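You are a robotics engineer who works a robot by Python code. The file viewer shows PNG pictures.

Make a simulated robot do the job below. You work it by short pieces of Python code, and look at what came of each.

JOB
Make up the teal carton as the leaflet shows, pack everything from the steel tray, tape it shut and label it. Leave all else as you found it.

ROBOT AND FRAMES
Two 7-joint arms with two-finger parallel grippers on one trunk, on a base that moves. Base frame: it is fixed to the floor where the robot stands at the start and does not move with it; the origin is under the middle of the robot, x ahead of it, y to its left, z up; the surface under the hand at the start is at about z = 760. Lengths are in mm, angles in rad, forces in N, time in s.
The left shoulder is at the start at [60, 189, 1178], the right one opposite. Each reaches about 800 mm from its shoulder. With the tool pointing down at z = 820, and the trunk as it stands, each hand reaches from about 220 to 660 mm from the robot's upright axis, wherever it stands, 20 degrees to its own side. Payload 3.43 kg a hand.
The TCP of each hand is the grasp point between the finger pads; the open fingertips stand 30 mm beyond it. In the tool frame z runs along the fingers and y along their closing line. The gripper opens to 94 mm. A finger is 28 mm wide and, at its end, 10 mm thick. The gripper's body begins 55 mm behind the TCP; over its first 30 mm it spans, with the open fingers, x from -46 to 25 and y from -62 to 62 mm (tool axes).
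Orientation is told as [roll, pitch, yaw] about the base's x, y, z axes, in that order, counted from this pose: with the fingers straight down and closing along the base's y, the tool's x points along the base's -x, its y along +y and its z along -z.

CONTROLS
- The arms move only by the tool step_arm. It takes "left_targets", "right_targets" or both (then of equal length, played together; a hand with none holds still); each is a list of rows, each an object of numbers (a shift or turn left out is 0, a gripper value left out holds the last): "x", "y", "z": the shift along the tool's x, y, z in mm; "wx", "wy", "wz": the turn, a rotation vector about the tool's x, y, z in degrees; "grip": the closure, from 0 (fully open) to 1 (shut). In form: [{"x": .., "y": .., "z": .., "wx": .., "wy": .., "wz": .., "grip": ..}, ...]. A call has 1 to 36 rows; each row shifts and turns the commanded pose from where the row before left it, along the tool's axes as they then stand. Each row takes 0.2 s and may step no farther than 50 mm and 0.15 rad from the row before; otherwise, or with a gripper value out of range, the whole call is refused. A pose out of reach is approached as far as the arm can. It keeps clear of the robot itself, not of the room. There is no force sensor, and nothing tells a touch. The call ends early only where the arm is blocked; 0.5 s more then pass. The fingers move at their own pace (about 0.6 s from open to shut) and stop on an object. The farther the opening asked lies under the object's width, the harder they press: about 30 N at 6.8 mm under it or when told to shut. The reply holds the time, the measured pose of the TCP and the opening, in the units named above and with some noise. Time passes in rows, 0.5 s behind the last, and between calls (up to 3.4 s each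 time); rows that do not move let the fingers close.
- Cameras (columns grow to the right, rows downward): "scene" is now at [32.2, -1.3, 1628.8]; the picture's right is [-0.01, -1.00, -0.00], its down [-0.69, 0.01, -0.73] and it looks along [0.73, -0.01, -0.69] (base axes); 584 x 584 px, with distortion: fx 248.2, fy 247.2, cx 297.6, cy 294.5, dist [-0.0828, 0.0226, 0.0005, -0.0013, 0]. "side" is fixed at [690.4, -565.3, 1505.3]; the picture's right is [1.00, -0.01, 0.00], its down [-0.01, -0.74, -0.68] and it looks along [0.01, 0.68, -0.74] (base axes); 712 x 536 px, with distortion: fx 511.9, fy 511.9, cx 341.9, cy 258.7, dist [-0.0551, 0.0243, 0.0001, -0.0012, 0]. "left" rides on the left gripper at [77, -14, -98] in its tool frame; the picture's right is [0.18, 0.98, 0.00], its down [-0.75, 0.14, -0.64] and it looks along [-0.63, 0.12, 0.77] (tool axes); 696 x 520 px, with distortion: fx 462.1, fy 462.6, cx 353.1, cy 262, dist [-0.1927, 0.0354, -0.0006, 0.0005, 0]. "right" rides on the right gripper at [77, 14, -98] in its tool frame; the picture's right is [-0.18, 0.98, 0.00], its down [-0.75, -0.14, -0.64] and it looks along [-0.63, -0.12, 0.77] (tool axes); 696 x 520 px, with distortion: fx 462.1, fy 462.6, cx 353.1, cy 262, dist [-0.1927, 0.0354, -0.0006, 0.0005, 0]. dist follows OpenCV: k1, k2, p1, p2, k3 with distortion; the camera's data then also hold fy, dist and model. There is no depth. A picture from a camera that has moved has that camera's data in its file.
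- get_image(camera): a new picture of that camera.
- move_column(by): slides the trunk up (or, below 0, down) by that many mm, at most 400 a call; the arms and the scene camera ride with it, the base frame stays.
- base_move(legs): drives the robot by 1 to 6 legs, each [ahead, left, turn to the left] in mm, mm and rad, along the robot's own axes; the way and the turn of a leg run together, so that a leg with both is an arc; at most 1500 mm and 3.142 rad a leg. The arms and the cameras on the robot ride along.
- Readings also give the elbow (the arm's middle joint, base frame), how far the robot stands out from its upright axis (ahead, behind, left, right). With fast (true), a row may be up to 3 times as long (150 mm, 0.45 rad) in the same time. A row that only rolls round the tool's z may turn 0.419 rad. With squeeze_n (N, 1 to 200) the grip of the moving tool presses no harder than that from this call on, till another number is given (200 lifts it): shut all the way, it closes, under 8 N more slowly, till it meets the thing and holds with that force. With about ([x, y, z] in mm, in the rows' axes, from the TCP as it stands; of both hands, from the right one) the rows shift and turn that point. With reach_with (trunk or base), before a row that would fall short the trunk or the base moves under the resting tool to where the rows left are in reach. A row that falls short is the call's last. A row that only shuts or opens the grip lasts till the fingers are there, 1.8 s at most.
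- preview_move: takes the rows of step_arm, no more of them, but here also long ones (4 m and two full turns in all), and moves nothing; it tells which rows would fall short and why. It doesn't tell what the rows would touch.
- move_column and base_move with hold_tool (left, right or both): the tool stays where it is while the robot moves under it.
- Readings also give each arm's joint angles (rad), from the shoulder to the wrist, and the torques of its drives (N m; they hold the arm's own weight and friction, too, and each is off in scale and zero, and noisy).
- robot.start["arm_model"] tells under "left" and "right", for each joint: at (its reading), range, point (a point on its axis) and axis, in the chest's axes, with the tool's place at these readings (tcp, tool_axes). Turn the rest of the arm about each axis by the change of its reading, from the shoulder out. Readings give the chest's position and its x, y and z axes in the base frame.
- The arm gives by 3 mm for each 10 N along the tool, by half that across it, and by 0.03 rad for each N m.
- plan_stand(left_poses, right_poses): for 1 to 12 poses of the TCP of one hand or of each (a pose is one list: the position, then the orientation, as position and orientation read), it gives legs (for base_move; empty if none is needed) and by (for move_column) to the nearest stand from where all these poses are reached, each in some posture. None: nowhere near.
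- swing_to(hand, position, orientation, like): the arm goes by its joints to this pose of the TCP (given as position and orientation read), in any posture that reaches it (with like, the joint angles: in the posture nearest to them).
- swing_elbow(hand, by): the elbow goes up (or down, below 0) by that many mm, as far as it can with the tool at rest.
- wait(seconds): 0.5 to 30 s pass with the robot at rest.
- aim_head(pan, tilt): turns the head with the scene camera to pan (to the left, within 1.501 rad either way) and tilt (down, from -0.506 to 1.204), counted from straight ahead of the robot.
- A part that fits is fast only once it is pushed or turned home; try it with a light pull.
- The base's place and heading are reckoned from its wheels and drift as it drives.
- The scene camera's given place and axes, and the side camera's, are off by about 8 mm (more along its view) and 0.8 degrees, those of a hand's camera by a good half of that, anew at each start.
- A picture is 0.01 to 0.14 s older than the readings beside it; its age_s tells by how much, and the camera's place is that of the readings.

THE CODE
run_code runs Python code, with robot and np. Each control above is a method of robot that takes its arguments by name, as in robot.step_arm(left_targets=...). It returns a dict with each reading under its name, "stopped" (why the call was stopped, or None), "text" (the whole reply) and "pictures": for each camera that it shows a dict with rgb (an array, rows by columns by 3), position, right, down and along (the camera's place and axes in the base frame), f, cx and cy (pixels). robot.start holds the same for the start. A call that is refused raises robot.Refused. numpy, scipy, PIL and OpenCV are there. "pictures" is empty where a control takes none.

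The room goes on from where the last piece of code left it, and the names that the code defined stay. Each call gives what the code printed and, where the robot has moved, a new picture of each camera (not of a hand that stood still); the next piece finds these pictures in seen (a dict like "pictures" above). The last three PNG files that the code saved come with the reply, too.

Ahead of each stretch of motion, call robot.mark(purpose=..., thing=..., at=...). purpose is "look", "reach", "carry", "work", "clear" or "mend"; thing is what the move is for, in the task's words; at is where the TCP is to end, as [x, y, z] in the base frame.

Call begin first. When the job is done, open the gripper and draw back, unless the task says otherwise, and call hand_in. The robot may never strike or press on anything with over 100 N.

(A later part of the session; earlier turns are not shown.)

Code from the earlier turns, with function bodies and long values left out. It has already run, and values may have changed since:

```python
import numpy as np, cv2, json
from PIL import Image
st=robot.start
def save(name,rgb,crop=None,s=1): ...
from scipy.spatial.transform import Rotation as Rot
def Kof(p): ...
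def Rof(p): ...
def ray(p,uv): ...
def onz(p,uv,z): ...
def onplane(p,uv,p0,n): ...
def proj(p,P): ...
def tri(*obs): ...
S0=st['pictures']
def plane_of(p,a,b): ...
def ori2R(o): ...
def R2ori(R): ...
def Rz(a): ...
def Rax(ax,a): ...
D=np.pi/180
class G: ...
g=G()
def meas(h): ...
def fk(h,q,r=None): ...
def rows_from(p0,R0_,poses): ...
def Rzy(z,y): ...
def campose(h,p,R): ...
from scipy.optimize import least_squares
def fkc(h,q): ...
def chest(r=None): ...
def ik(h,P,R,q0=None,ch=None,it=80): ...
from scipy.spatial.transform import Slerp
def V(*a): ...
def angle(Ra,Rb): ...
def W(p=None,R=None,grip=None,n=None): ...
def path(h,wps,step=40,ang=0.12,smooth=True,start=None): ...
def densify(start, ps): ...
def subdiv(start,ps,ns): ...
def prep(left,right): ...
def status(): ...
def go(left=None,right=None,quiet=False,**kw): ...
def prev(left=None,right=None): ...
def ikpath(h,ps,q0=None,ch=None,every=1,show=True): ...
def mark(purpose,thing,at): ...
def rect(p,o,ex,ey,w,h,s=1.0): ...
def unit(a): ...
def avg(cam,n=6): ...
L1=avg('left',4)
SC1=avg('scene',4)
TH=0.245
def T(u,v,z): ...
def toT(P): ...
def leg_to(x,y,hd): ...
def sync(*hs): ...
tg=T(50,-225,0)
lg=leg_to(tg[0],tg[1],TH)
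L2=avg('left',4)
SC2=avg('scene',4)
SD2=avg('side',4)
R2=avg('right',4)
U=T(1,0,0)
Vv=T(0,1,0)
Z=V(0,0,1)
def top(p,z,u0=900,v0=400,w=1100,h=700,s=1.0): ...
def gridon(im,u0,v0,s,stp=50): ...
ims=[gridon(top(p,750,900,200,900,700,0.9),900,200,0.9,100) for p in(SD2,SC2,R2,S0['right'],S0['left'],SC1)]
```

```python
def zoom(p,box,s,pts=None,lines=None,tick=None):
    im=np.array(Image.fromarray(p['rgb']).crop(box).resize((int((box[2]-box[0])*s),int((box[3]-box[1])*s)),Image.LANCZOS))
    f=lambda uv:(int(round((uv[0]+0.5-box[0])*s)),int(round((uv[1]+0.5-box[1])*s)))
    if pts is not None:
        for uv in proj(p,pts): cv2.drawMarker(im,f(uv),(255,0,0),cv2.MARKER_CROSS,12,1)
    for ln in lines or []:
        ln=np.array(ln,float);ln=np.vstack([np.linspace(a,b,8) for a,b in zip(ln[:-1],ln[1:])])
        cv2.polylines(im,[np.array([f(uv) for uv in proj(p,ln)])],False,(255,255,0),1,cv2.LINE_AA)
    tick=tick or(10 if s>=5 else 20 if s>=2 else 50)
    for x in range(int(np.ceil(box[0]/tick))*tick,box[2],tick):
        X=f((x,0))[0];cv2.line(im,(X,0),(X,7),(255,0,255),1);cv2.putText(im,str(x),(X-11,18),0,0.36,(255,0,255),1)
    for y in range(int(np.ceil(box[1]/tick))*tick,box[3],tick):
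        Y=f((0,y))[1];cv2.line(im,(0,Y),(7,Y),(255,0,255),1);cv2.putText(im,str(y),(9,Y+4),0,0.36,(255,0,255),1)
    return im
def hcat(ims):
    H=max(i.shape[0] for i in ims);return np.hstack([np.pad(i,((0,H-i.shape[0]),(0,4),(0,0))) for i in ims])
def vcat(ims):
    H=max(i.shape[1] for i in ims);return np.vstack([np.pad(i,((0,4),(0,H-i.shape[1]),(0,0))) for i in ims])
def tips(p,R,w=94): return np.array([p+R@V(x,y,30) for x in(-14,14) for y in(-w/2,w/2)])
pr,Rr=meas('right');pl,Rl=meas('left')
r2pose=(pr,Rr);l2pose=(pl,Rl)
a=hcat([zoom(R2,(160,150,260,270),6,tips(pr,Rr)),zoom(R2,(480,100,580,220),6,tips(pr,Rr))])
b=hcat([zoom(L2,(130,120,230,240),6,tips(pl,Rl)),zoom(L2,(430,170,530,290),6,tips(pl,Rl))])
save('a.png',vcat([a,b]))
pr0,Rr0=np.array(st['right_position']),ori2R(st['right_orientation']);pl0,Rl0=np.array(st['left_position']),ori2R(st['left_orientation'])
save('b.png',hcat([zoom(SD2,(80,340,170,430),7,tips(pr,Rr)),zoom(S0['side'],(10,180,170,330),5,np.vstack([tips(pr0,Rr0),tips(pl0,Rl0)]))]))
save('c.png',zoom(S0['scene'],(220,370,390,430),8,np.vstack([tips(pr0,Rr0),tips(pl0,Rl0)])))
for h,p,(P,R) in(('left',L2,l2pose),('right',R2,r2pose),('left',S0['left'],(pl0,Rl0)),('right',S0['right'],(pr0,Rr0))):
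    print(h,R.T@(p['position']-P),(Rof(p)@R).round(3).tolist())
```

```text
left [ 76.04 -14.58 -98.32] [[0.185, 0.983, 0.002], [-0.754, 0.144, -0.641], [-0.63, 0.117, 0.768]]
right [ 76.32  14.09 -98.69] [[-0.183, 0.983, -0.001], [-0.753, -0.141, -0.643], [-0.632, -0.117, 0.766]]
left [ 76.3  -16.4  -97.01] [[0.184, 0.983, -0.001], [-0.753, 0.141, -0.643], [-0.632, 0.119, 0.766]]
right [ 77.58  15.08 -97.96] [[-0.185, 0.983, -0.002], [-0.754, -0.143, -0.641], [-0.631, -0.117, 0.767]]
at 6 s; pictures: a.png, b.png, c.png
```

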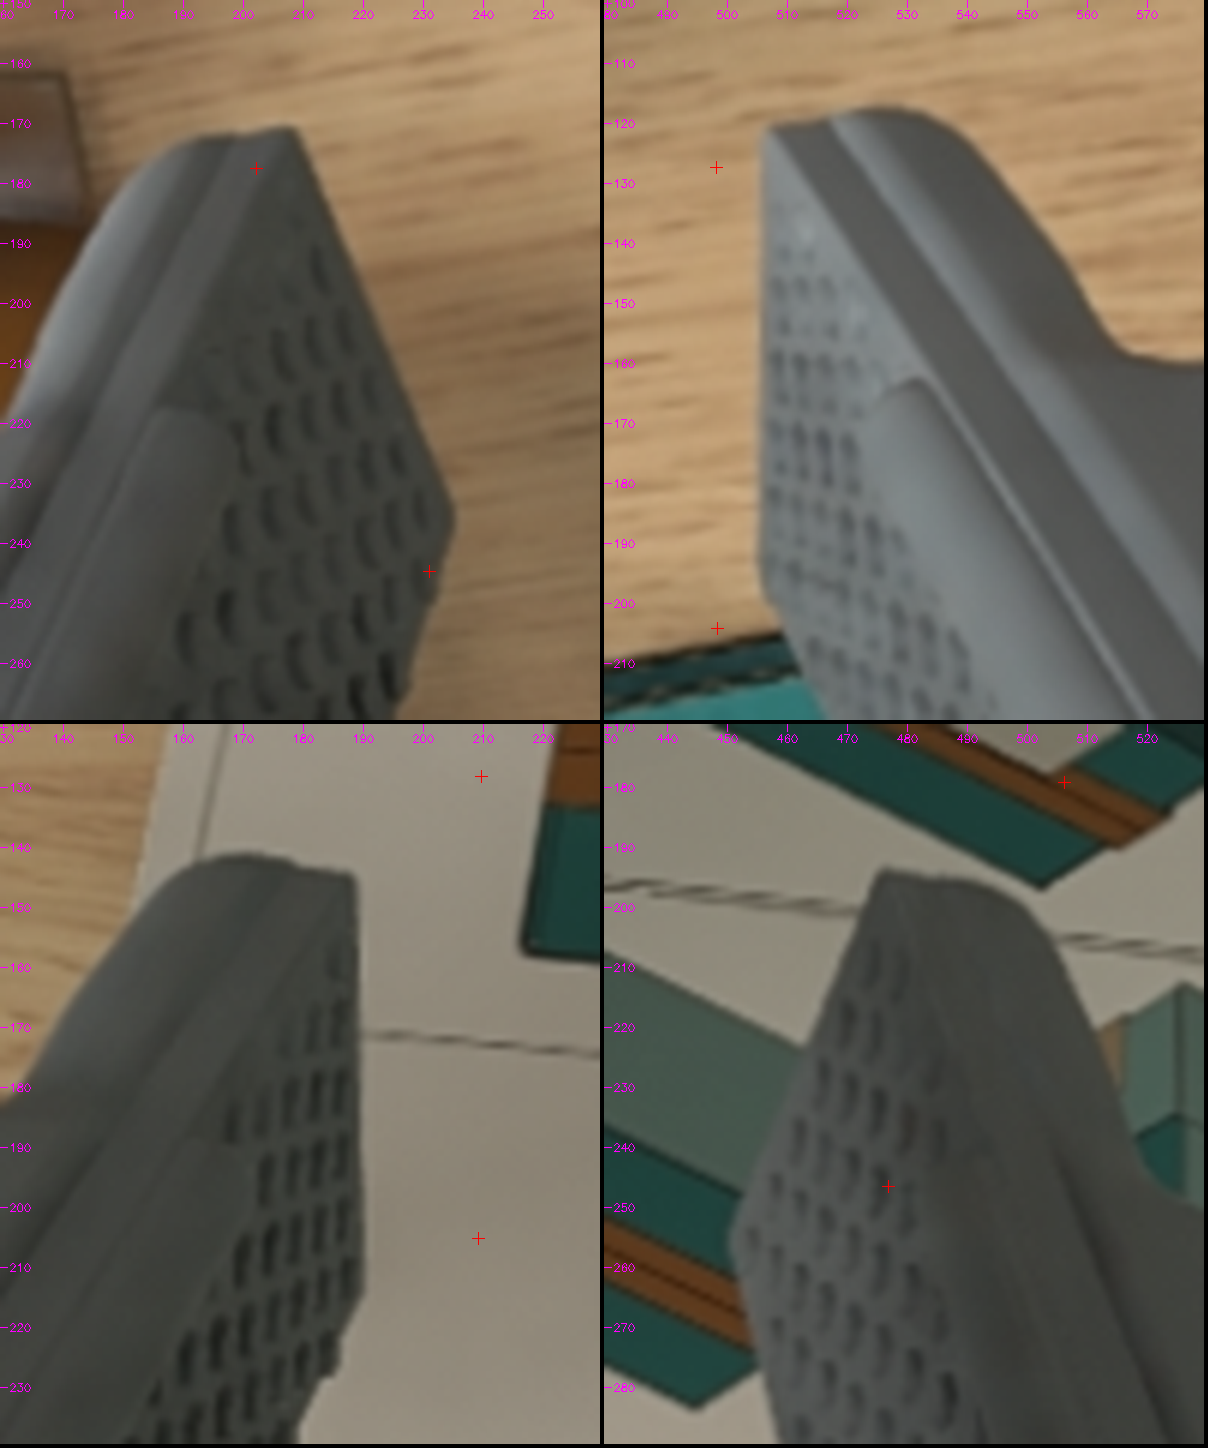

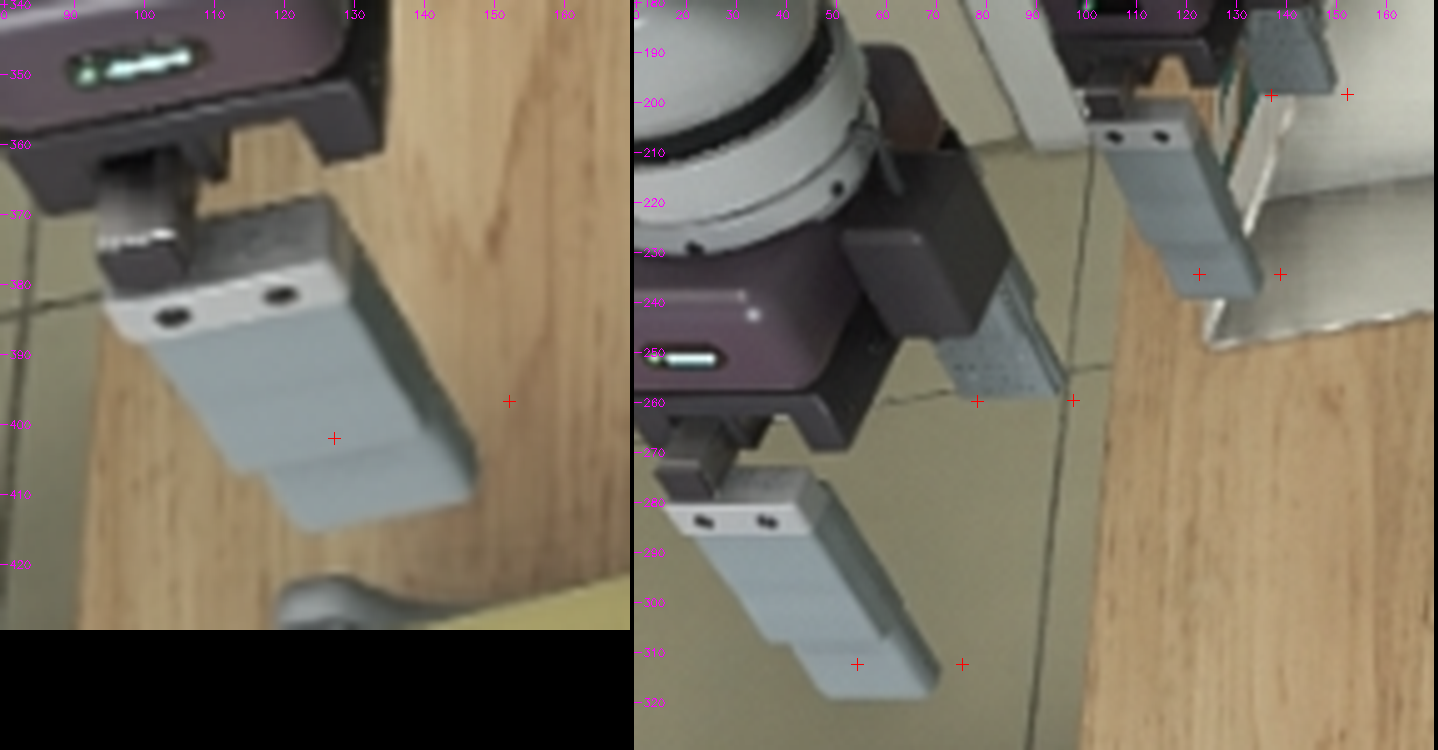

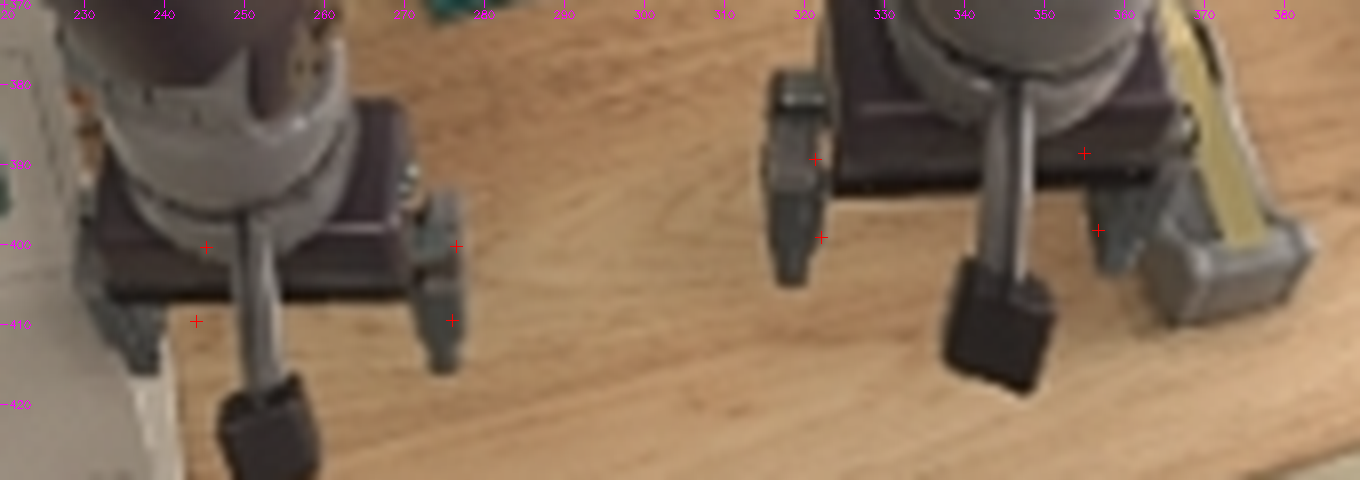

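```python
CAL={k:np.zeros(6) for k in('left','right','scene','side')}
def corr(p,c,dr=None):
    q=dict(p);R=Rof(p);R=Rot.from_matrix(R).as_matrix();q['position']=p['position']+R.T@c[3:]
    R=Rot.from_rotvec(c[:3]).as_matrix()@R
    if dr is not None:
        M=Rz(dr[2]);q['position']=M@q['position']+V(dr[0],dr[1],0);R=R@M.T
    q['right'],q['down'],q['along']=R;return q
def toolcam(h):
    p=dict(S0[h]);s=1 if h=='right' else -1
    p['position']=V(76.7,14.3*s,-98.2);p['right']=V(-0.184*s,0.983,0);p['down']=V(-0.7535,-0.1415*s,-0.642);p['along']=V(-0.631,-0.118*s,0.7667);return p
tipT=np.array([[14,-47,30],[-14,-47,30],[14,47,30],[-14,47,30.]])
tipuv={'right':np.array([[208.5,170.5],[235.5,236.5],[506.5,120.5],[505.5,197]]),'left':np.array([[188.5,144.5],[190,213.5],[475.5,193.5],[450.5,255]])}
def blob(p,uv,r=20):
    x,y=int(uv[0]),int(uv[1]);a=p['rgb'][y-r:y+r+1,x-r:x+r+1].astype(float).mean(2);return a
scr={'right':np.array([[97.5,399],[197.5,394],[497.5,362],[622.5,342]]),'left':np.array([[75,367.5],[186,386.5],[461.5,420],[557.5,425.5]])}
known=[('side',S0['side'],0,pr0+Rr0@V(14,47,30),(74.5,259)),('side',S0['side'],0,pr0+Rr0@V(-14,47,30),(95.5,259)),('side',S0['side'],0,pl0+Rl0@V(14,47,30),(135.5,198.5)),('side',S0['side'],0,pl0+Rl0@V(-14,47,30),(150,198)),
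('side',S0['side'],0,pr0+Rr0@V(0,-55,29),(58,319.2)),('side',S0['side'],0,pl0+Rl0@V(0,-55,29),(126.5,239)),('side',SD2,1,pr+Rr@V(0,-55,29),(134.5,413)),
('scene',S0['scene'],0,pr0+Rr0@V(14,47,30),(320,405)),('scene',S0['scene'],0,pr0+Rr0@V(14,-47,30),(357,403.5)),('scene',S0['scene'],0,pl0+Rl0@V(14,-47,30),(273,416.3)),('scene',S0['scene'],0,pl0+Rl0@V(14,47,30),(239.3,416.2))]
views={'SD':('side',SD2,1),'SC1':('scene',SC1,0),'SC2':('scene',SC2,1),'R0':('right',S0['right'],0),'R2':('right',R2,1),'L0':('left',S0['left'],0),'L1':('left',L1,0),'L2':('left',L2,1)}
def woodmask(im):
    h=cv2.cvtColor(im,cv2.COLOR_RGB2HSV);m=(h[...,0]>=8)&(h[...,0]<=22)&(h[...,1]>45)&(h[...,1]<150)&(h[...,2]>70);return m
def hp(im,s1,s2=5):
    a=np.log(im.astype(np.float32).mean(2)+5);return cv2.GaussianBlur(a,(0,0),s1)-cv2.GaussianBlur(a,(0,0),s2)
def match(pa,pb,z,s1=1.2,P=22,S=25,thr=0.6,u0=870,v0=800,w=1500,h=640,stp=25):
    A=top(pa,z,u0,v0,w,h);B=top(pb,z,u0,v0,w,h);ma=woodmask(A);mb=woodmask(B);a=hp(A,s1);b=hp(B,s1);out=[]
    for y in range(P+S,h-P-S,stp):
        for x in range(P+S,w-P-S,stp):
            if ma[y-P:y+P,x-P:x+P].mean()<0.98 or mb[y-P:y+P,x-P:x+P].mean()<0.7: continue
            c=cv2.matchTemplate(b[y-P-S:y+P+S,x-P-S:x+P+S],a[y-P:y+P,x-P:x+P],cv2.TM_CCOEFF_NORMED)
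            j,i=np.unravel_index(c.argmax(),c.shape)
            if c[j,i]<thr or min(i,j)<1 or max(i,j)>2*S-1: continue
            dx=i-S+0.5*(c[j,i-1]-c[j,i+1])/(c[j,i-1]-2*c[j,i]+c[j,i+1]);dy=j-S+0.5*(c[j-1,i]-c[j+1,i])/(c[j-1,i]-2*c[j,i]+c[j+1,i])
            out.append((proj(pa,T(u0-y,v0-x,z))[0],proj(pb,T(u0-y-dy,v0-x-dx,z))[0],(dx,dy),c[j,i]))
    return out
def onzv(p,uv,z):
    n=cv2.undistortPointsIter(np.array(uv,float).reshape(-1,1,2),Kof(p),np.array(p['dist'],float),None,None,(3,50,1e-9))[:,0]
    d=np.c_[n,np.ones(len(n))]@Rof(p);o=p['position'];return o+d*((z-o[2])/d[:,2])[:,None]
cams=['left','right','scene','side']
def unpack(x): return {k:np.r_[x[6*i:6*i+3]/1000,x[6*i+3:6*i+6]] for i,k in enumerate(cams)},V(x[24],x[25],x[26]/1000),760+x[27],x[28:32]
def vw(name,C,dr):
    k,p,ep=views[name];return corr(p,C[k],dr if ep==0 else None)
MM=[]
def resid(x):
    C,dr,z,s=unpack(x);r=[]
    for k in cams:
        r+=list(C[k][:3]/(0.008 if k in('left','right') else 0.012))+list(C[k][3:]/(4.5 if k in('left','right') else 8))
    r+=[dr[0]/6,dr[1]/6,dr[2]/0.01,(z-760)/6]
    sp=np.array([[25+s[0],-(50+s[2]),-60+s[1]],[25+s[0],-(30+s[3]),-60+s[1]],[25+s[0],(30+s[3]),-60+s[1]],[25+s[0],(50+s[2]),-60+s[1]]])
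    r+=list(s/30)
    for h in('left','right'):
        c=corr(toolcam(h),C[h]);r+=list(((proj(c,tipT)-tipuv[h])/1.2).ravel())+list(((proj(c,sp)-scr[h])/2).ravel())
    for k,p,ep,P,uv in known:
        if k=='side' and ep==0: P=Rz(dr[2])@P+V(dr[0],dr[1],0)
        r+=list((proj(corr(p,C[k]),P)[0]-uv)/0.9)
    for a,b,ua,ub,wt in MM:
        r+=list(((onzv(vw(a,C,dr),ua,z)-onzv(vw(b,C,dr),ub,z))[:,:2]*wt).ravel())
    return np.array(r)
x0=np.zeros(32);sol=least_squares(resid,x0,loss='soft_l1');print(sol.x,sol.cost)
C,dr,zt,s_=unpack(sol.x)
for a,b in[('SD','R2'),('SD','R0'),('SD','L0'),('R0','L0'),('R0','R2'),('SD','L2'),('L1','L2'),('SD','SC2'),('SD','SC1'),('SC1','SC2')]:
    m=match(vw(a,C,dr),vw(b,C,dr),zt,s1=2.2 if 'SC' in b else 1.2)
    print(a,b,len(m),np.median([q[2] for q in m],axis=0) if m else '',np.std([q[2] for q in m],axis=0) if m else '')
```

```text
[ -0.06  -2.2    6.83   7.78  -2.87  -5.36   5.14  -3.58   2.28  -2.72
   2.33   0.69 -10.23  -8.38  -3.61   2.35  -0.27  19.09  -3.8   -2.12
   3.63  -2.68  -2.41  15.05   0.67   3.49   2.42  -0.    -1.39  -2.15
 -11.05  -8.65] 15.834734090995005
SD R2 52 [ 2.85 -0.56] [1.26 2.98]
SD R0 70 [2.75 0.16] [2.04 2.67]
SD L0 43 [ 3.41 -2.72] [1.65 3.27]
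R0 L0 24 [-0.37 -1.97] [6.8  6.57]
R0 R2 33 [ 0.63 -0.57] [3.01 1.64]
SD L2 35 [0.96 0.85] [5.24 2.15]
L1 L2 7 [-2.8  10.63] [4.43 0.33]
SD SC2 141 [0.4  3.11] [4.26 3.34]
SD SC1 112 [ 1.45 -1.35] [4.24 4.08]
SC1 SC2 167 [-1.67  4.59] [4.23 3.15]
at 6 s; pictures: none, as the robot has not moved
```

```python
for itn in range(2):
    MM=[]
    for a,b in[('SD','R2'),('SD','R0'),('SD','L0'),('R0','L0'),('R0','R2'),('SD','L2'),('SD','L1'),('L1','L2'),('SD','SC2'),('SD','SC1'),('SC1','SC2')]:
        m=match(vw(a,C,dr),vw(b,C,dr),zt,s1=2.2 if 'SC' in b else 1.2,S=10 if itn==0 else 6,thr=0.65)
        if len(m)<4: continue
        wt=(0.5 if 'SC' in b else 1.0)*min(1,(8/len(m))**0.5)
        MM.append((a,b,np.array([q[0] for q in m]),np.array([q[1] for q in m]),wt))
        if itn: print(a,b,len(m),np.median([q[2] for q in m],axis=0),np.std([q[2] for q in m],axis=0))
    sol=least_squares(resid,sol.x,loss='soft_l1');C,dr,zt,s_=unpack(sol.x);print(sol.x,sol.cost,zt)
print(np.sqrt(np.diag(np.linalg.inv(sol.jac.T@sol.jac))))
CAL=C
def cam(k,n=3): return corr(avg(k,n),CAL[k])
sd,sc,rr=vw('SD',C,dr),vw('SC2',C,dr),vw('R2',C,dr)
ims=[gridon(top(p,zt,900,200,900,700,0.9),900,200,0.9,100) for p in(sd,sc,rr,vw('L0',C,dr))]
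save('a.png',np.vstack([np.hstack(ims[:2]),np.hstack(ims[2:4])]))
save('b.png',zoom(sd,(245,235,500,495),5))
save('c.png',vcat([zoom(rr,(265,190,530,345),5),zoom(vw('L0',C,dr),(140,300,290,365),8)]))
```

```text
[  0.25   0.16   7.19   8.22  -3.04  -6.02  11.25  -4.42   0.74  -3.03
   1.63  -0.19 -15.53 -10.96  -6.36   1.47   6.48  26.37   1.81   0.73
  13.04   0.75  -8.48   9.74  -1.79  -1.31  13.63  -0.1    0.18  -3.19
 -11.61  -8.96] 53.95038332025815 759.8950367727546
SD R2 50 [ 0.23 -0.2 ] [0.85 0.08]
SD R0 66 [-0.2  -0.01] [0.38 0.1 ]
SD L0 39 [ 0.35 -0.07] [0.82 0.22]
R0 L0 23 [0.33 0.  ] [0.9  0.13]
R0 R2 28 [ 0.54 -0.24] [0.64 0.09]
SD L2 30 [0.02 0.04] [0.89 0.34]
SD L1 8 [-0.05 -0.06] [0.72 0.24]
L1 L2 16 [-1.35 -0.12] [0.77 0.26]
SD SC2 131 [-0.15  0.41] [0.7  0.58]
SD SC1 109 [-0.07 -0.01] [1.15 0.66]
SC1 SC2 194 [-0.09  0.32] [1.01 0.57]
[ -1.58  -0.48   8.02   8.14  -2.83  -5.86  11.    -4.33   1.64  -3.03
   1.7   -0.11 -14.33 -10.5   -6.15   1.85   5.45  26.26   3.2    1.32
  13.96   1.54 -10.03   8.48  -1.95  -1.17  13.59  -0.52   0.13  -3.19
 -11.67  -9.  ] 49.67030959027121 759.4804786388888
[1.75 1.67 1.03 0.28 0.34 0.56 1.45 1.82 1.55 0.4  0.32 0.54 3.65 3.22
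 2.17 3.04 3.47 2.55 1.23 1.93 2.   1.9  1.38 2.04 0.36 0.52 0.59 0.93
 1.56 1.12 1.06 0.59]
at 6 s; pictures: a.png, b.png, c.png
```

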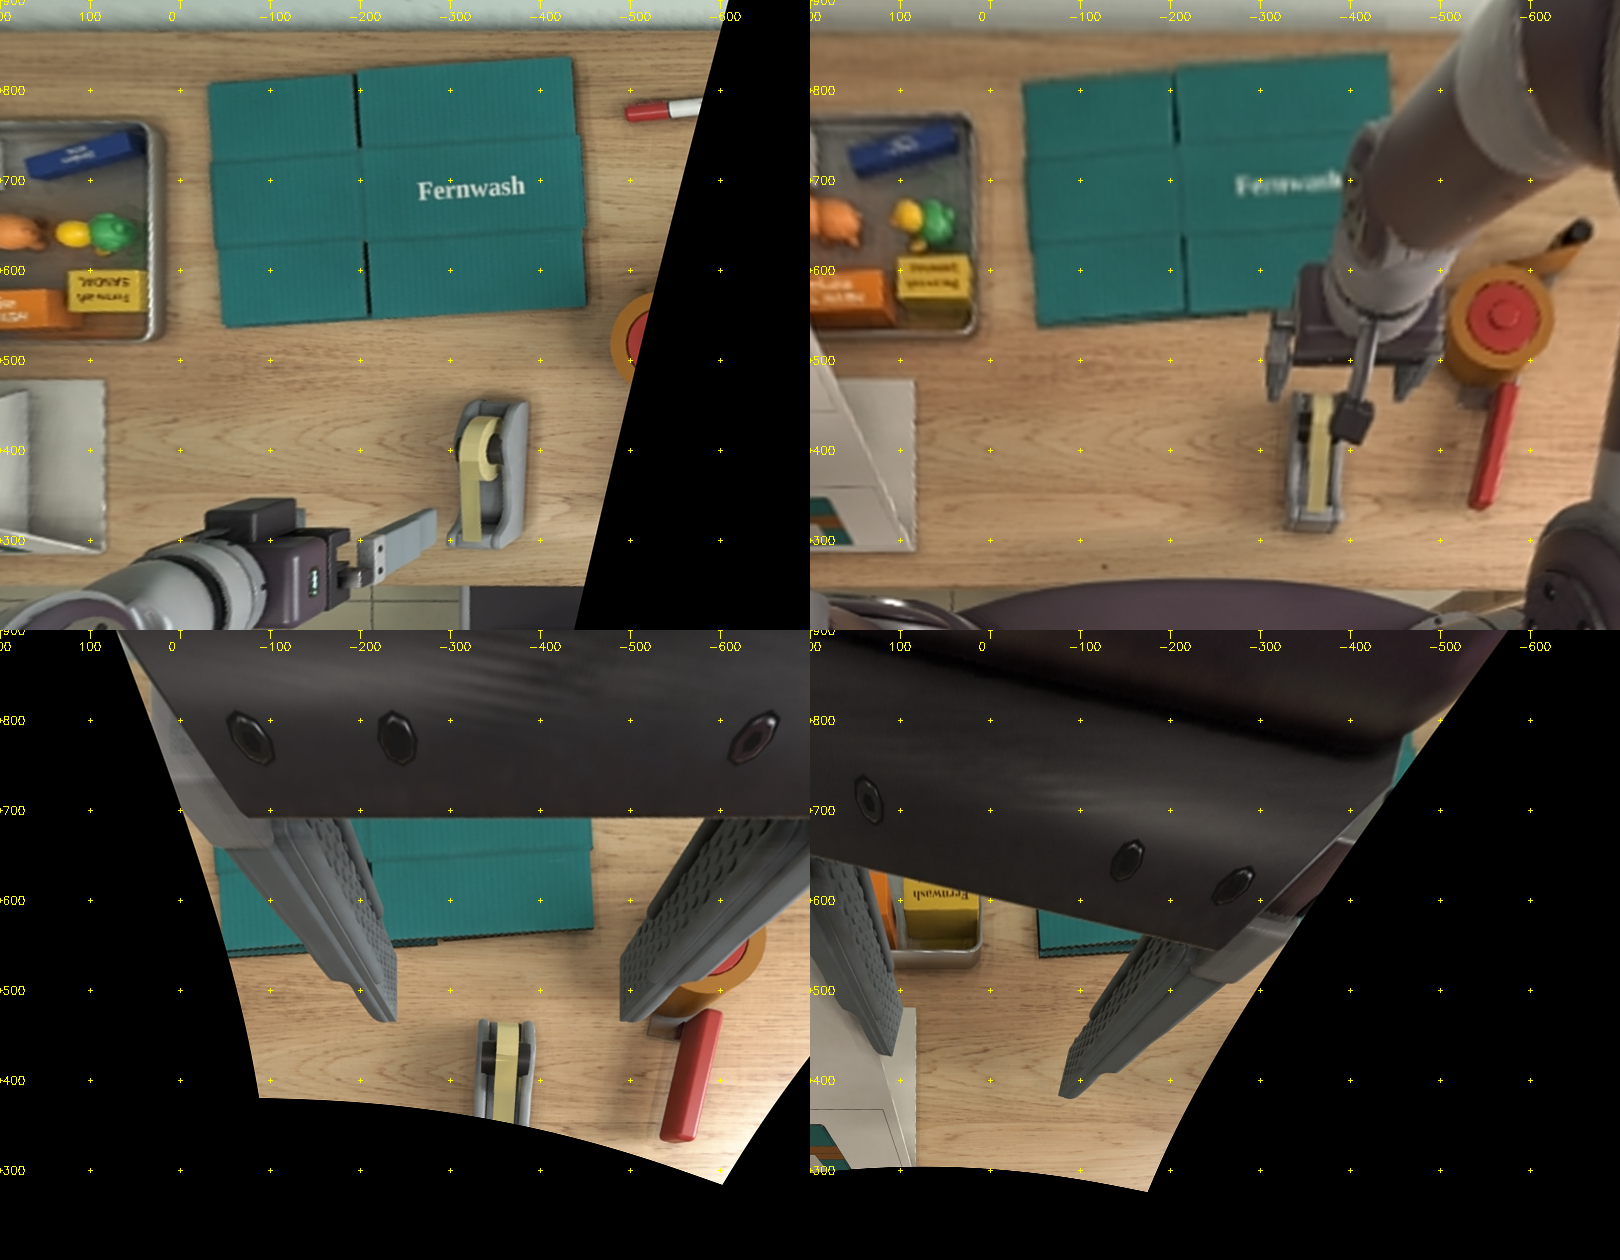

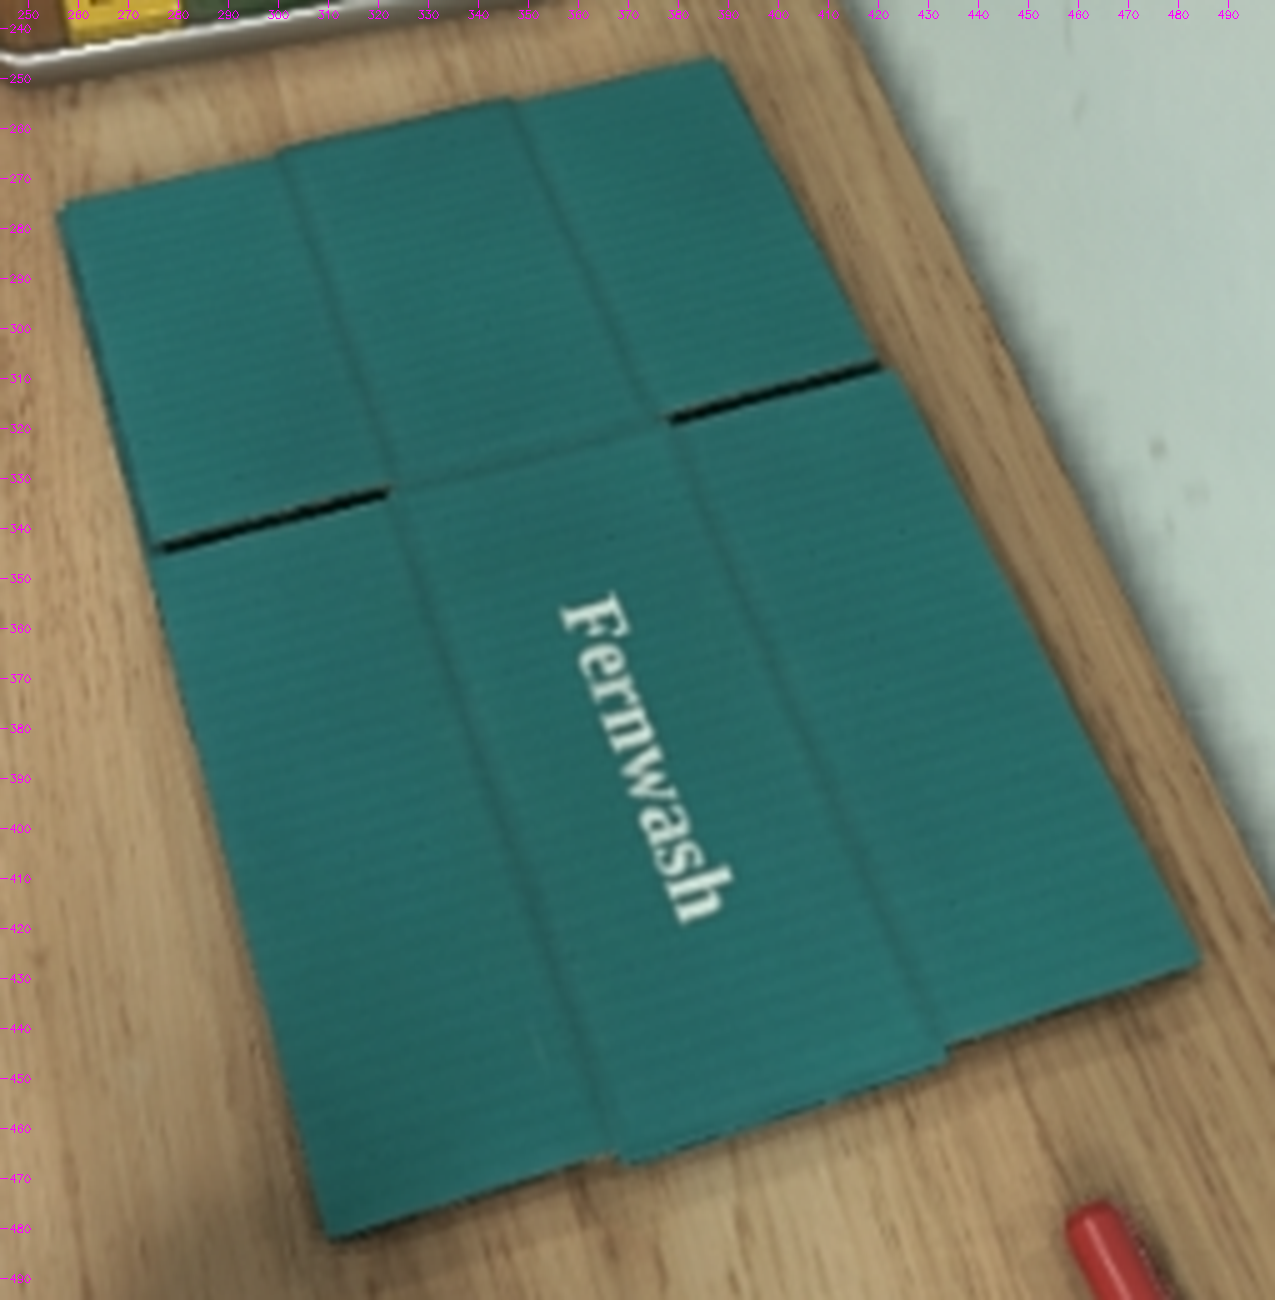

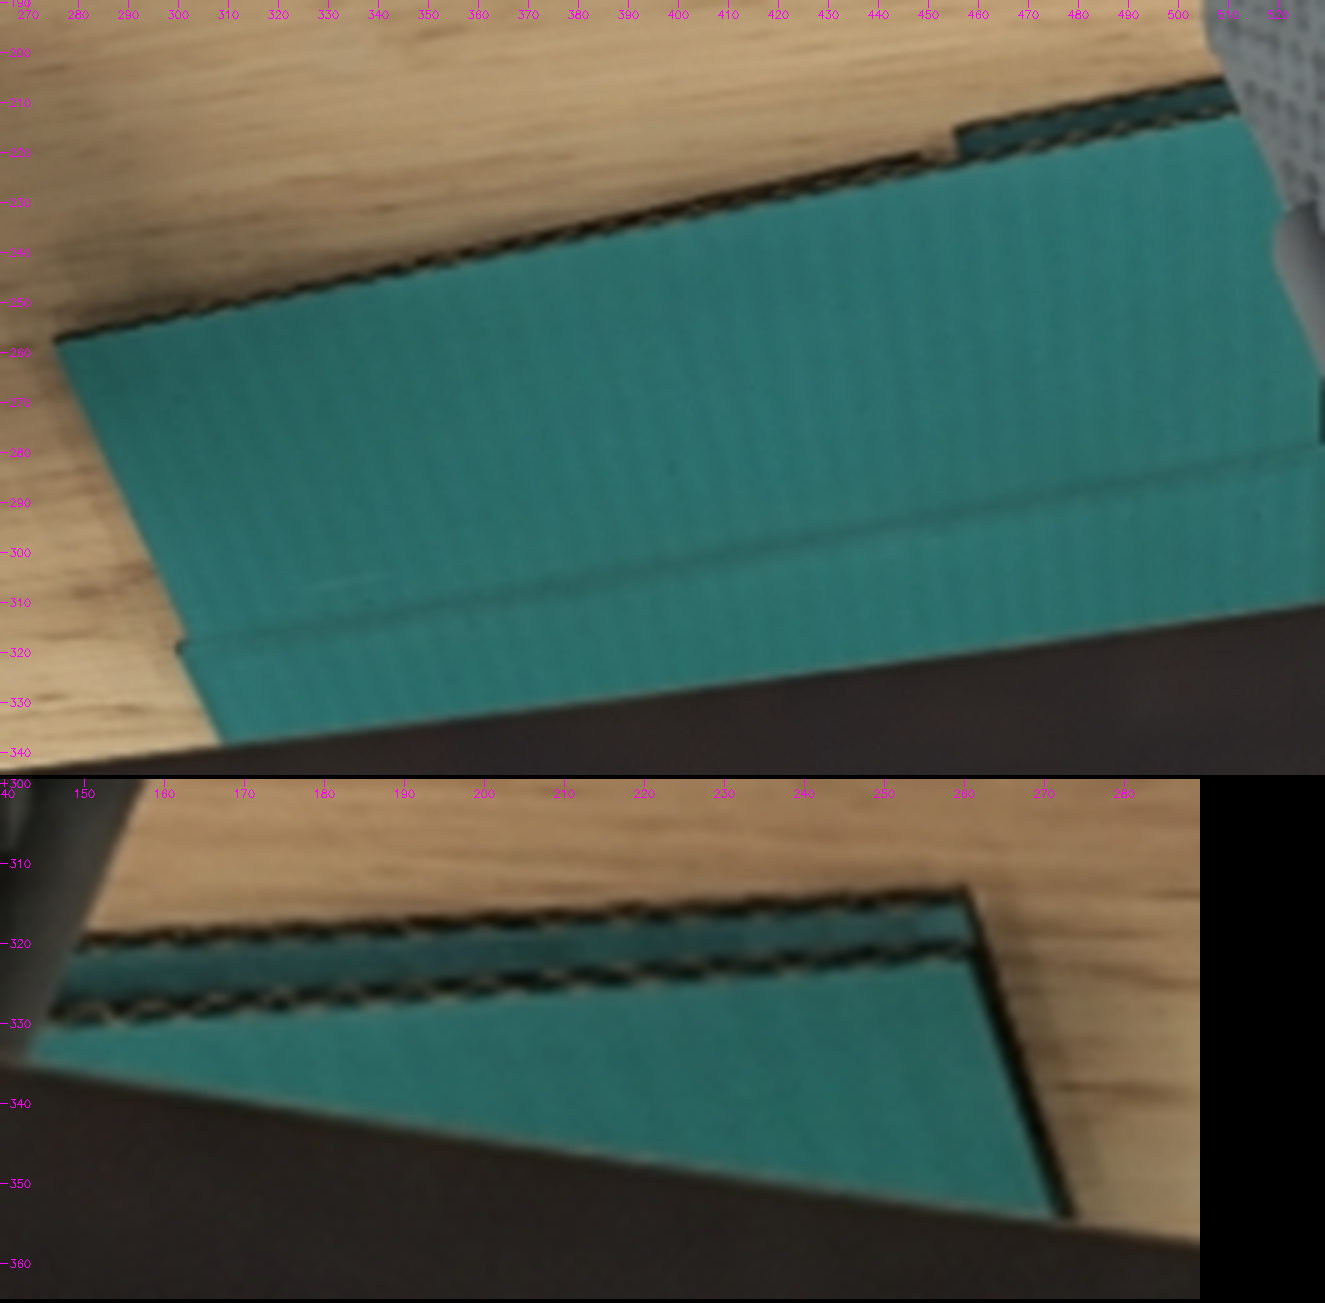

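```python
l0=vw('L0',C,dr);r0=vw('R0',C,dr)
def pt(name,*obs):
    X,e=tri(*obs);print(name,toT(X).round(1),e);return X
pt('near right corner top',(sd,(309.5,481.8)),(rr,(275.3,258.3)))
pt('crease near right',(sd,(368,466.8)),(rr,(299.7,319)))
pt('near left top layer',(sd,(257.5,274.5)),(l0,(260,322)))
print('near left low',toT(onz(l0,(260,313),760)),toT(onz(sd,(255.5,276.5),762)))
print('low slot',toT(onz(rr,(455.5,214.5),760)))
for k,uv,z in[('crease nl',(300,264),766),('crease fl',(346.5,253.8),766),('far left',(387.5,245.7),766),('slot n in',(322,332.7),771),('slot f in',(378,318.3),771),('crease nr',(368,466.8),771),('crease fr',(433.5,446),771),('far right',(484,426.5),771),('near right',(309.5,481.8),771),('slot n end',(276,344.3),771),('slot f end',(421,307),771)]:
    print(k,toT(onz(sd,uv,z)))
```

```text
near right corner top [ 559.2 -454.2  773.2] [0.1, 0.1]
crease near right [ 644.3 -453.2  772.4] [0.2, 0.2]
near left top layer [539.5 -53.  767.1] [1.1, 1.1]
near left low [534.9  -54.01 760.  ] [535.87 -51.49 762.  ]
low slot [ 549.25 -285.64  760.  ]
crease nl [623.87 -43.38 766.  ]
crease fl [718.18 -38.18 766.  ]
far left [803.76 -35.81 766.  ]
slot n in [ 630.36 -212.49  771.  ]
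slot f in [ 732.69 -206.03  771.  ]
crease nr [ 644.62 -452.58  771.  ]
crease fr [ 746.42 -446.54  771.  ]
far right [ 831.5  -436.91  771.  ]
near right [ 559.34 -453.31  771.  ]
slot n end [ 549.84 -217.28  771.  ]
slot f end [ 815.03 -200.46  771.  ]
at 6 s; pictures: none, as the robot has not moved
```

```python
ZT=760.
ca=3.4*D
A_=T(np.cos(ca),np.sin(ca),0);B_=T(-np.sin(ca),np.cos(ca),0)
O_=T(671,-41,ZT)
def Rright(al): return Rzy(np.sin(al)*B_-np.cos(al)*Z,np.cos(al)*B_+np.sin(al)*Z)
def Rleft(al,be=0): return Rax(B_,-be)@Rzy(-np.sin(al)*B_-np.cos(al)*Z,np.cos(al)*B_-np.sin(al)*Z)
def at(P,R,loc): return P-R@V(*loc)
def stand(u,v,z,hd=TH): return T(u,v,z),Rz(hd)
print(toT(chest()[0]))
for u,z in[(51,1178),(100,1178),(100,1100),(51,1050),(120,1100)]:
    ch=stand(u,-228,z);print('stand',u,z)
    for al,b,zz in[(22*D,-409,5),(45*D,-290,150)]:
        R=Rright(al);P=at(O_+b*B_+zz*Z,R,(0,-20,30));q,e,a,pts=ik('right',P,R,ch=ch);print('  R',q,round(e),round(a,2))
    for al,b in[(20*D,0),(40*D,-50)]:
        R=Rleft(al);P=at(O_+b*B_+3*Z,R,(0,0,30));q,e,a,pts=ik('left',P,R,[0.2,0.8,0.6,1,0,0.3,0],ch=ch);print('  L',q,round(e),round(a,2))
save('a.png',hcat([zoom(corr(S0['side'],CAL['side']),(0,300,140,536),4),zoom(sd,(0,300,140,536),4)]))
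for z in(150,200,250,300): print(z,toT(onz(corr(S0['side'],CAL['side']),(48,382),z)),toT(onz(corr(S0['side'],CAL['side']),(18,480),z)),toT(onz(corr(S0['side'],CAL['side']),(70,368),z)))
```

```text
[  50.78 -228.13 1178.8 ]
stand 51 1178
  R [ 0.16  1.74 -0.3   0.82  0.45  0.94 -0.49] 31 0.08
  R [ 0.07  1.35 -0.3   1.32  0.93  0.94 -0.71] 39 0.17
  L [ 0.14  1.78 -0.32  0.79  0.43  0.94 -0.34] 8 0.02
  L [ 0.16  1.69 -0.14  0.85  0.86  0.94 -0.67] 24 0.08
stand 100 1178
  R [ 0.18  1.65 -0.22  0.89  0.46  0.94 -0.54] 6 0.02
  R [ 0.09  1.32 -0.38  1.53  0.95  0.94 -0.8 ] 25 0.12
  L [ 0.15  1.32  0.41  0.67  0.48  0.84 -0.43] 0 0.0
  L [ 0.19  1.68 -0.21  1.04  0.89  0.94 -0.78] 5 0.02
stand 100 1100
  R [ 0.18  1.42 -0.22  1.12  0.46  0.94 -0.54] 6 0.03
  R [ 0.08  0.97 -0.05  1.49  0.94  0.94 -0.74] 34 0.16
  L [ 0.15  1.06  0.47  0.84  0.46  0.87 -0.41] 0 0.0
  L [ 0.19  1.44 -0.21  1.28  0.89  0.94 -0.78] 5 0.03
stand 51 1050
  R [ 0.16  1.28 -0.09  1.04  0.45  0.94 -0.48] 32 0.1
  R [ 0.06  1.04 -0.26  1.47  0.91  0.94 -0.6 ] 50 0.24
  L [ 0.14  1.4  -0.33  1.17  0.43  0.94 -0.33] 10 0.03
  L [ 0.16  1.32 -0.12  1.19  0.86  0.94 -0.66] 23 0.09
stand 120 1100
  R [ 0.19  1.3  -0.03  1.09  0.47  0.94 -0.56] 0 0.0
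  R [ 0.09  1.07 -0.33  1.7   0.95  0.94 -0.78] 30 0.14
  L [ 0.16  0.97  0.54  0.92  0.49  0.81 -0.46] 0 0.0
  L [ 0.2   1.42 -0.21  1.35  0.91  0.94 -0.83] 0 0.0
150 [-119.39  218.61  150.  ] [-159.46  -64.39  150.  ] [-59.94 253.34 150.  ]
200 [-95.17 184.6  200.  ] [-133.76  -87.96  200.  ] [-37.91 218.05 200.  ]
250 [-70.94 150.59 250.  ] [-108.06 -111.54  250.  ] [-15.88 182.76 250.  ]
300 [-46.72 116.58 300.  ] [ -82.36 -135.11  300.  ] [  6.15 147.48 300.  ]
at 6 s; pictures: a.png
```

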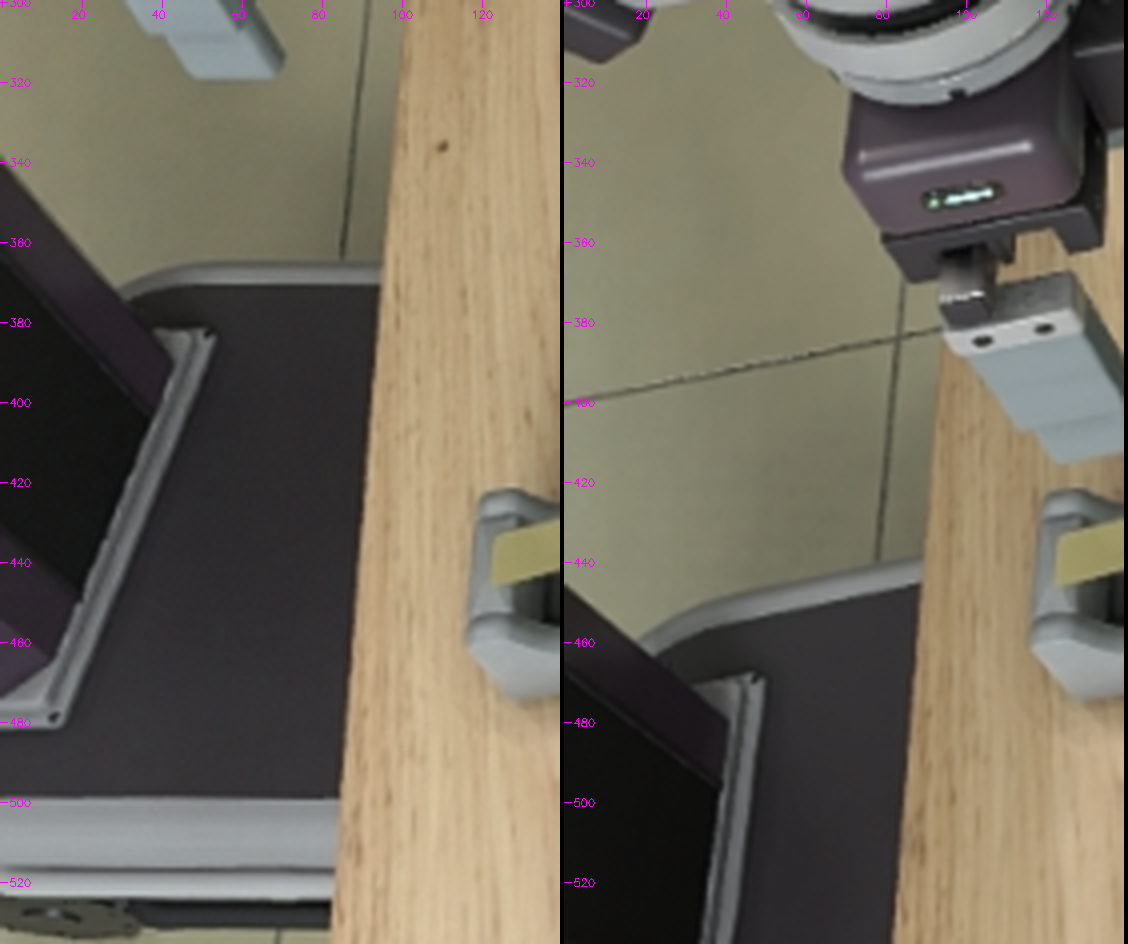

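```python
Lc,Wc=240.,170.
for u,z in[(120,1178),(140,1178),(140,1120)]:
    ch=stand(u,-228,z);print('stand',u,z)
    for al,be,b,zz in[(20*D,0,-409,5),(25*D,10*D,-400,90),(35*D,20*D,-345,160),(40*D,25*D,-290,180)]:
        R=Rax(B_,-be)@Rright(al);P=at(O_+b*B_+zz*Z,R,(0,-20,30));q,e,a,pts=ik('right',P,R,ch=ch);print('  R',q,round(e),round(a,2))
    for al,b in[(20*D,0),(40*D,-50)]:
        R=Rleft(al);P=at(O_+b*B_+3*Z,R,(0,0,30));q,e,a,pts=ik('left',P,R,[0.2,0.8,0.6,1,0,0.3,0],ch=ch);print('  L',q,round(e),round(a,2))
# view of the tape gun from the right hand on its way in
gunpts=np.array([T(615,-625,810),T(520,-535,810),T(470,-565,790),T(640,-600,760),T(600,-660,760),T(340,-540,790)])
for P,o in[(T(530,-540,960),(0.0,0.15,TH)),(T(560,-530,960),(-0.1,0.2,TH)),(T(540,-500,960),(0.0,0.1,TH-0.3))]:
    c=corr(campose('right',P,ori2R(o)),CAL['right']);print(toT(c['position']),proj(c,gunpts).round().tolist(),ik('right',P,ori2R(o),ch=stand(140,-228,1178))[:3])
```

```text
stand 120 1178
  R [ 0.18  1.43  0.16  0.78  0.44  0.9  -0.53] 0 0.0
  R [ 0.22  1.02  0.37  1.08  0.7   0.77 -0.85] 0 0.0
  R [ 0.2   0.72  0.59  1.18  1.04  0.81 -1.17] 0 0.0
  R [ 0.12  0.6   0.75  1.16  1.22  0.82 -1.31] 0 0.0
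  L [ 0.16  1.21  0.51  0.76  0.51  0.77 -0.49] 0 0.0
  L [ 0.2   1.56 -0.01  1.01  0.91  0.94 -0.83] 0 0.0
stand 140 1178
  R [ 0.19  1.33  0.24  0.89  0.47  0.82 -0.59] 0 0.0
  R [ 0.23  0.94  0.45  1.14  0.74  0.73 -0.92] 0 0.0
  R [ 0.21  0.64  0.67  1.23  1.07  0.8  -1.23] 0 0.0
  R [ 0.13  0.51  0.84  1.2   1.26  0.82 -1.36] 0 0.0
  L [ 0.17  1.12  0.59  0.84  0.55  0.71 -0.55] 0 0.0
  L [ 0.21  1.31  0.49  0.77  0.91  0.94 -0.84] 0 0.0
stand 140 1120
  R [ 0.19  1.16  0.24  1.04  0.46  0.85 -0.58] 0 0.0
  R [ 0.23  0.82  0.37  1.26  0.69  0.78 -0.85] 0 0.0
  R [ 0.21  0.56  0.53  1.36  1.    0.84 -1.14] 0 0.0
  R [ 0.13  0.44  0.66  1.37  1.19  0.84 -1.27] 0 0.0
  L [ 0.17  0.94  0.61  0.96  0.53  0.74 -0.52] 0 0.0
  L [ 0.21  1.11  0.49  0.96  0.91  0.94 -0.84] 0 0.0
[ 468.75 -528.12 1069.51] [[259.0, 259.0], [368.0, 91.0], [300.0, 7.0], [311.0, 248.0], [223.0, 214.0], [296.0, -252.0]] (array([ 0.33,  0.54,  0.35,  1.77, -0.08,  0.62, -0.26]), np.float64(0.0006750386811193779), np.float64(2.2637141174564786e-06))
[ 503.96 -508.29 1070.79] [[256.0, 223.0], [371.0, 48.0], [308.0, -35.0], [315.0, 221.0], [229.0, 181.0], [311.0, -307.0]] (array([ 0.23,  0.63,  0.31,  1.66, -0.21,  0.73, -0.06]), np.float64(0.011675963188966337), np.float64(3.072730572347585e-05))
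[ 479.83 -468.96 1066.31] [[250.0, 277.0], [287.0, 95.0], [204.0, 37.0], [306.0, 250.0], [217.0, 242.0], [111.0, -197.0]] (array([0.24, 0.51, 0.37, 1.81, 0.01, 0.56, 0.05]), np.float64(0.0039634099756346445), np.float64(1.5713202241774353e-05))
at 6 s; pictures: none, as the robot has not moved
```

```python
mark('reach','teal carton',T(462,-340,1000))
g.r=robot.base_move(legs=[[84,0,0]]);sync();status()
RL=Rleft(20*D)
PLh=at(O_+30*B_+70*Z,RL,(0,0,30))
lp=path('left',[W(T(400,130,1085),grip=1),W(T(560,30,990)),W(PLh,RL)])
lp=[(p,R,gr) for (p,_,gr),R in zip(lp,Slerp([0,len(lp)],Rot.from_matrix([g.cmd['left'][1],RL]))(np.arange(1,len(lp)+1)).as_matrix())]
rp=path('right',[W(T(520,-545,965),ori2R((0,0.12,TH)),n=10)])
prev(lp,rp)
mark('reach','teal carton',PLh)
go(lp,rp)
```

```text
left [ 181.5  308.3 1073.4] ori [ 0.   -0.18  0.16] w 94.1 | err [0. 0. 0.] 0.0 q [ 1.51 -0.03  0.5   1.98  0.28  0.71 -1.8 ] tq [ 0.28 -6.65 -7.32 -3.89 -0.02  0.23  0.  ]
right [ 531.7 -223.1  999.2] ori [-0.    0.01  0.24] w 94.0 | err [0. 0. 0.] 0.0 q [-0.26  0.18  0.43  2.16  0.    0.38  0.26] tq [-0.08 -7.97 -8.18 -2.47  0.11 -0.05 -0.06]
t 7.5 base [182.5, -185.8, 0.245] chest [184.4, -188.2, 1177.3] stopped None
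16 rows: every row is in reach
left [647.  161.1 857.1] ori [-0.35  0.    0.31] w 0.0 | err [-1.8 -0.3 -1.1] 0.003 q [ 0.23  1.05  0.34  1.15  0.53  0.73 -0.59] tq [  0.09 -16.09  -8.76  -3.7    0.25   0.33   0.  ]
right [ 634.9 -404.2  965.6] ori [0.01 0.12 0.24] w 94.0 | err [-1.8 -1.6  0.6] 0.008 q [ 0.36  0.48  0.42  1.77 -0.07  0.58 -0.3 ] tq [ -0.06 -10.44  -9.48  -3.36   0.1    0.05   0.  ]
t 11.3 base [182.3, -185.9, 0.245] chest [184.8, -189.1, 1180.6] stopped None
at 11 s; pictures: scene, right, left, side
```

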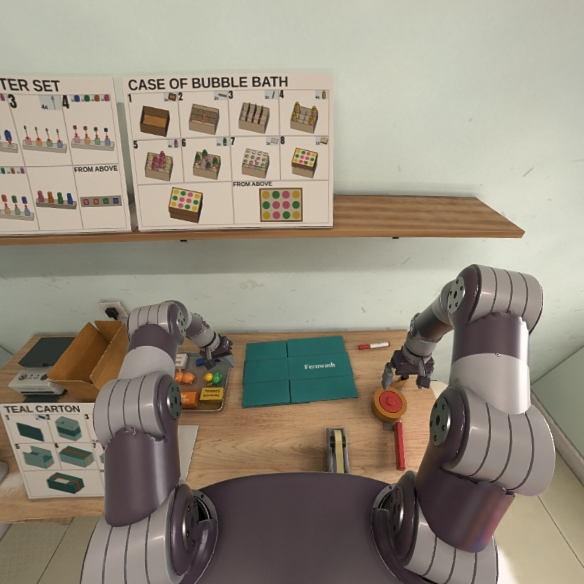

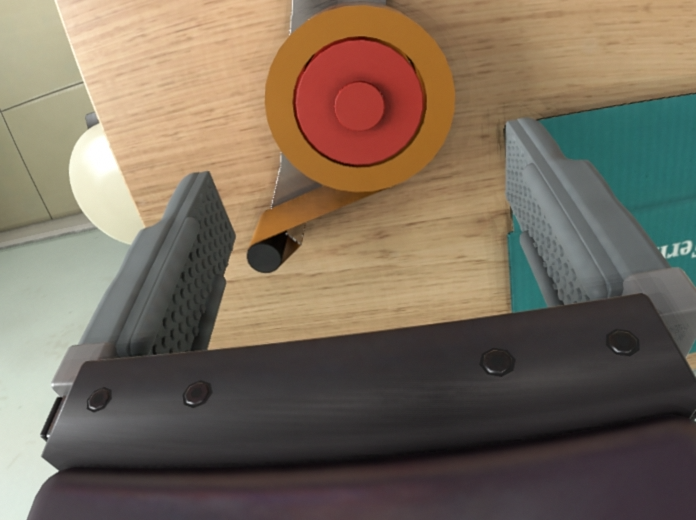

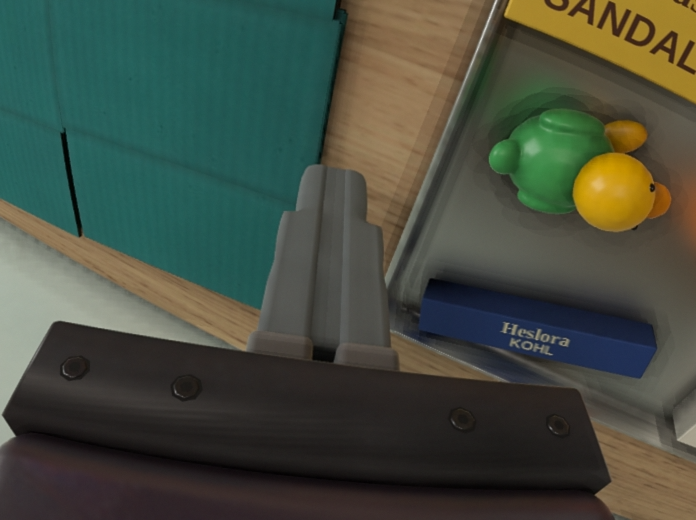

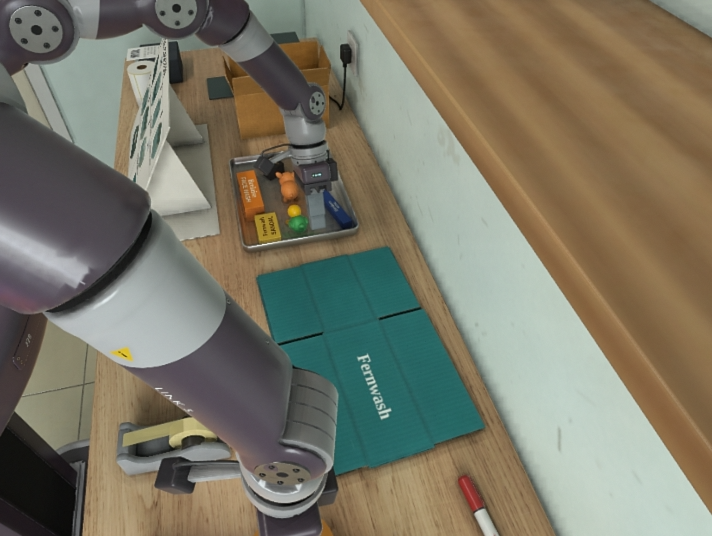

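```python
R3=cam('right',4);L3=cam('left',4);SC3=cam('scene',4)
save('a.png',zoom(R3,(220,130,400,300),7))
save('b.png',hcat([gridon(top(R3,z,680,-460,220,260,3),680,-460,3,20) for z in(762,812)]))
save('c.png',zoom(SC3,(360,365,425,478),10))
```

```text
at 11 s; pictures: a.png, b.png, c.png
```

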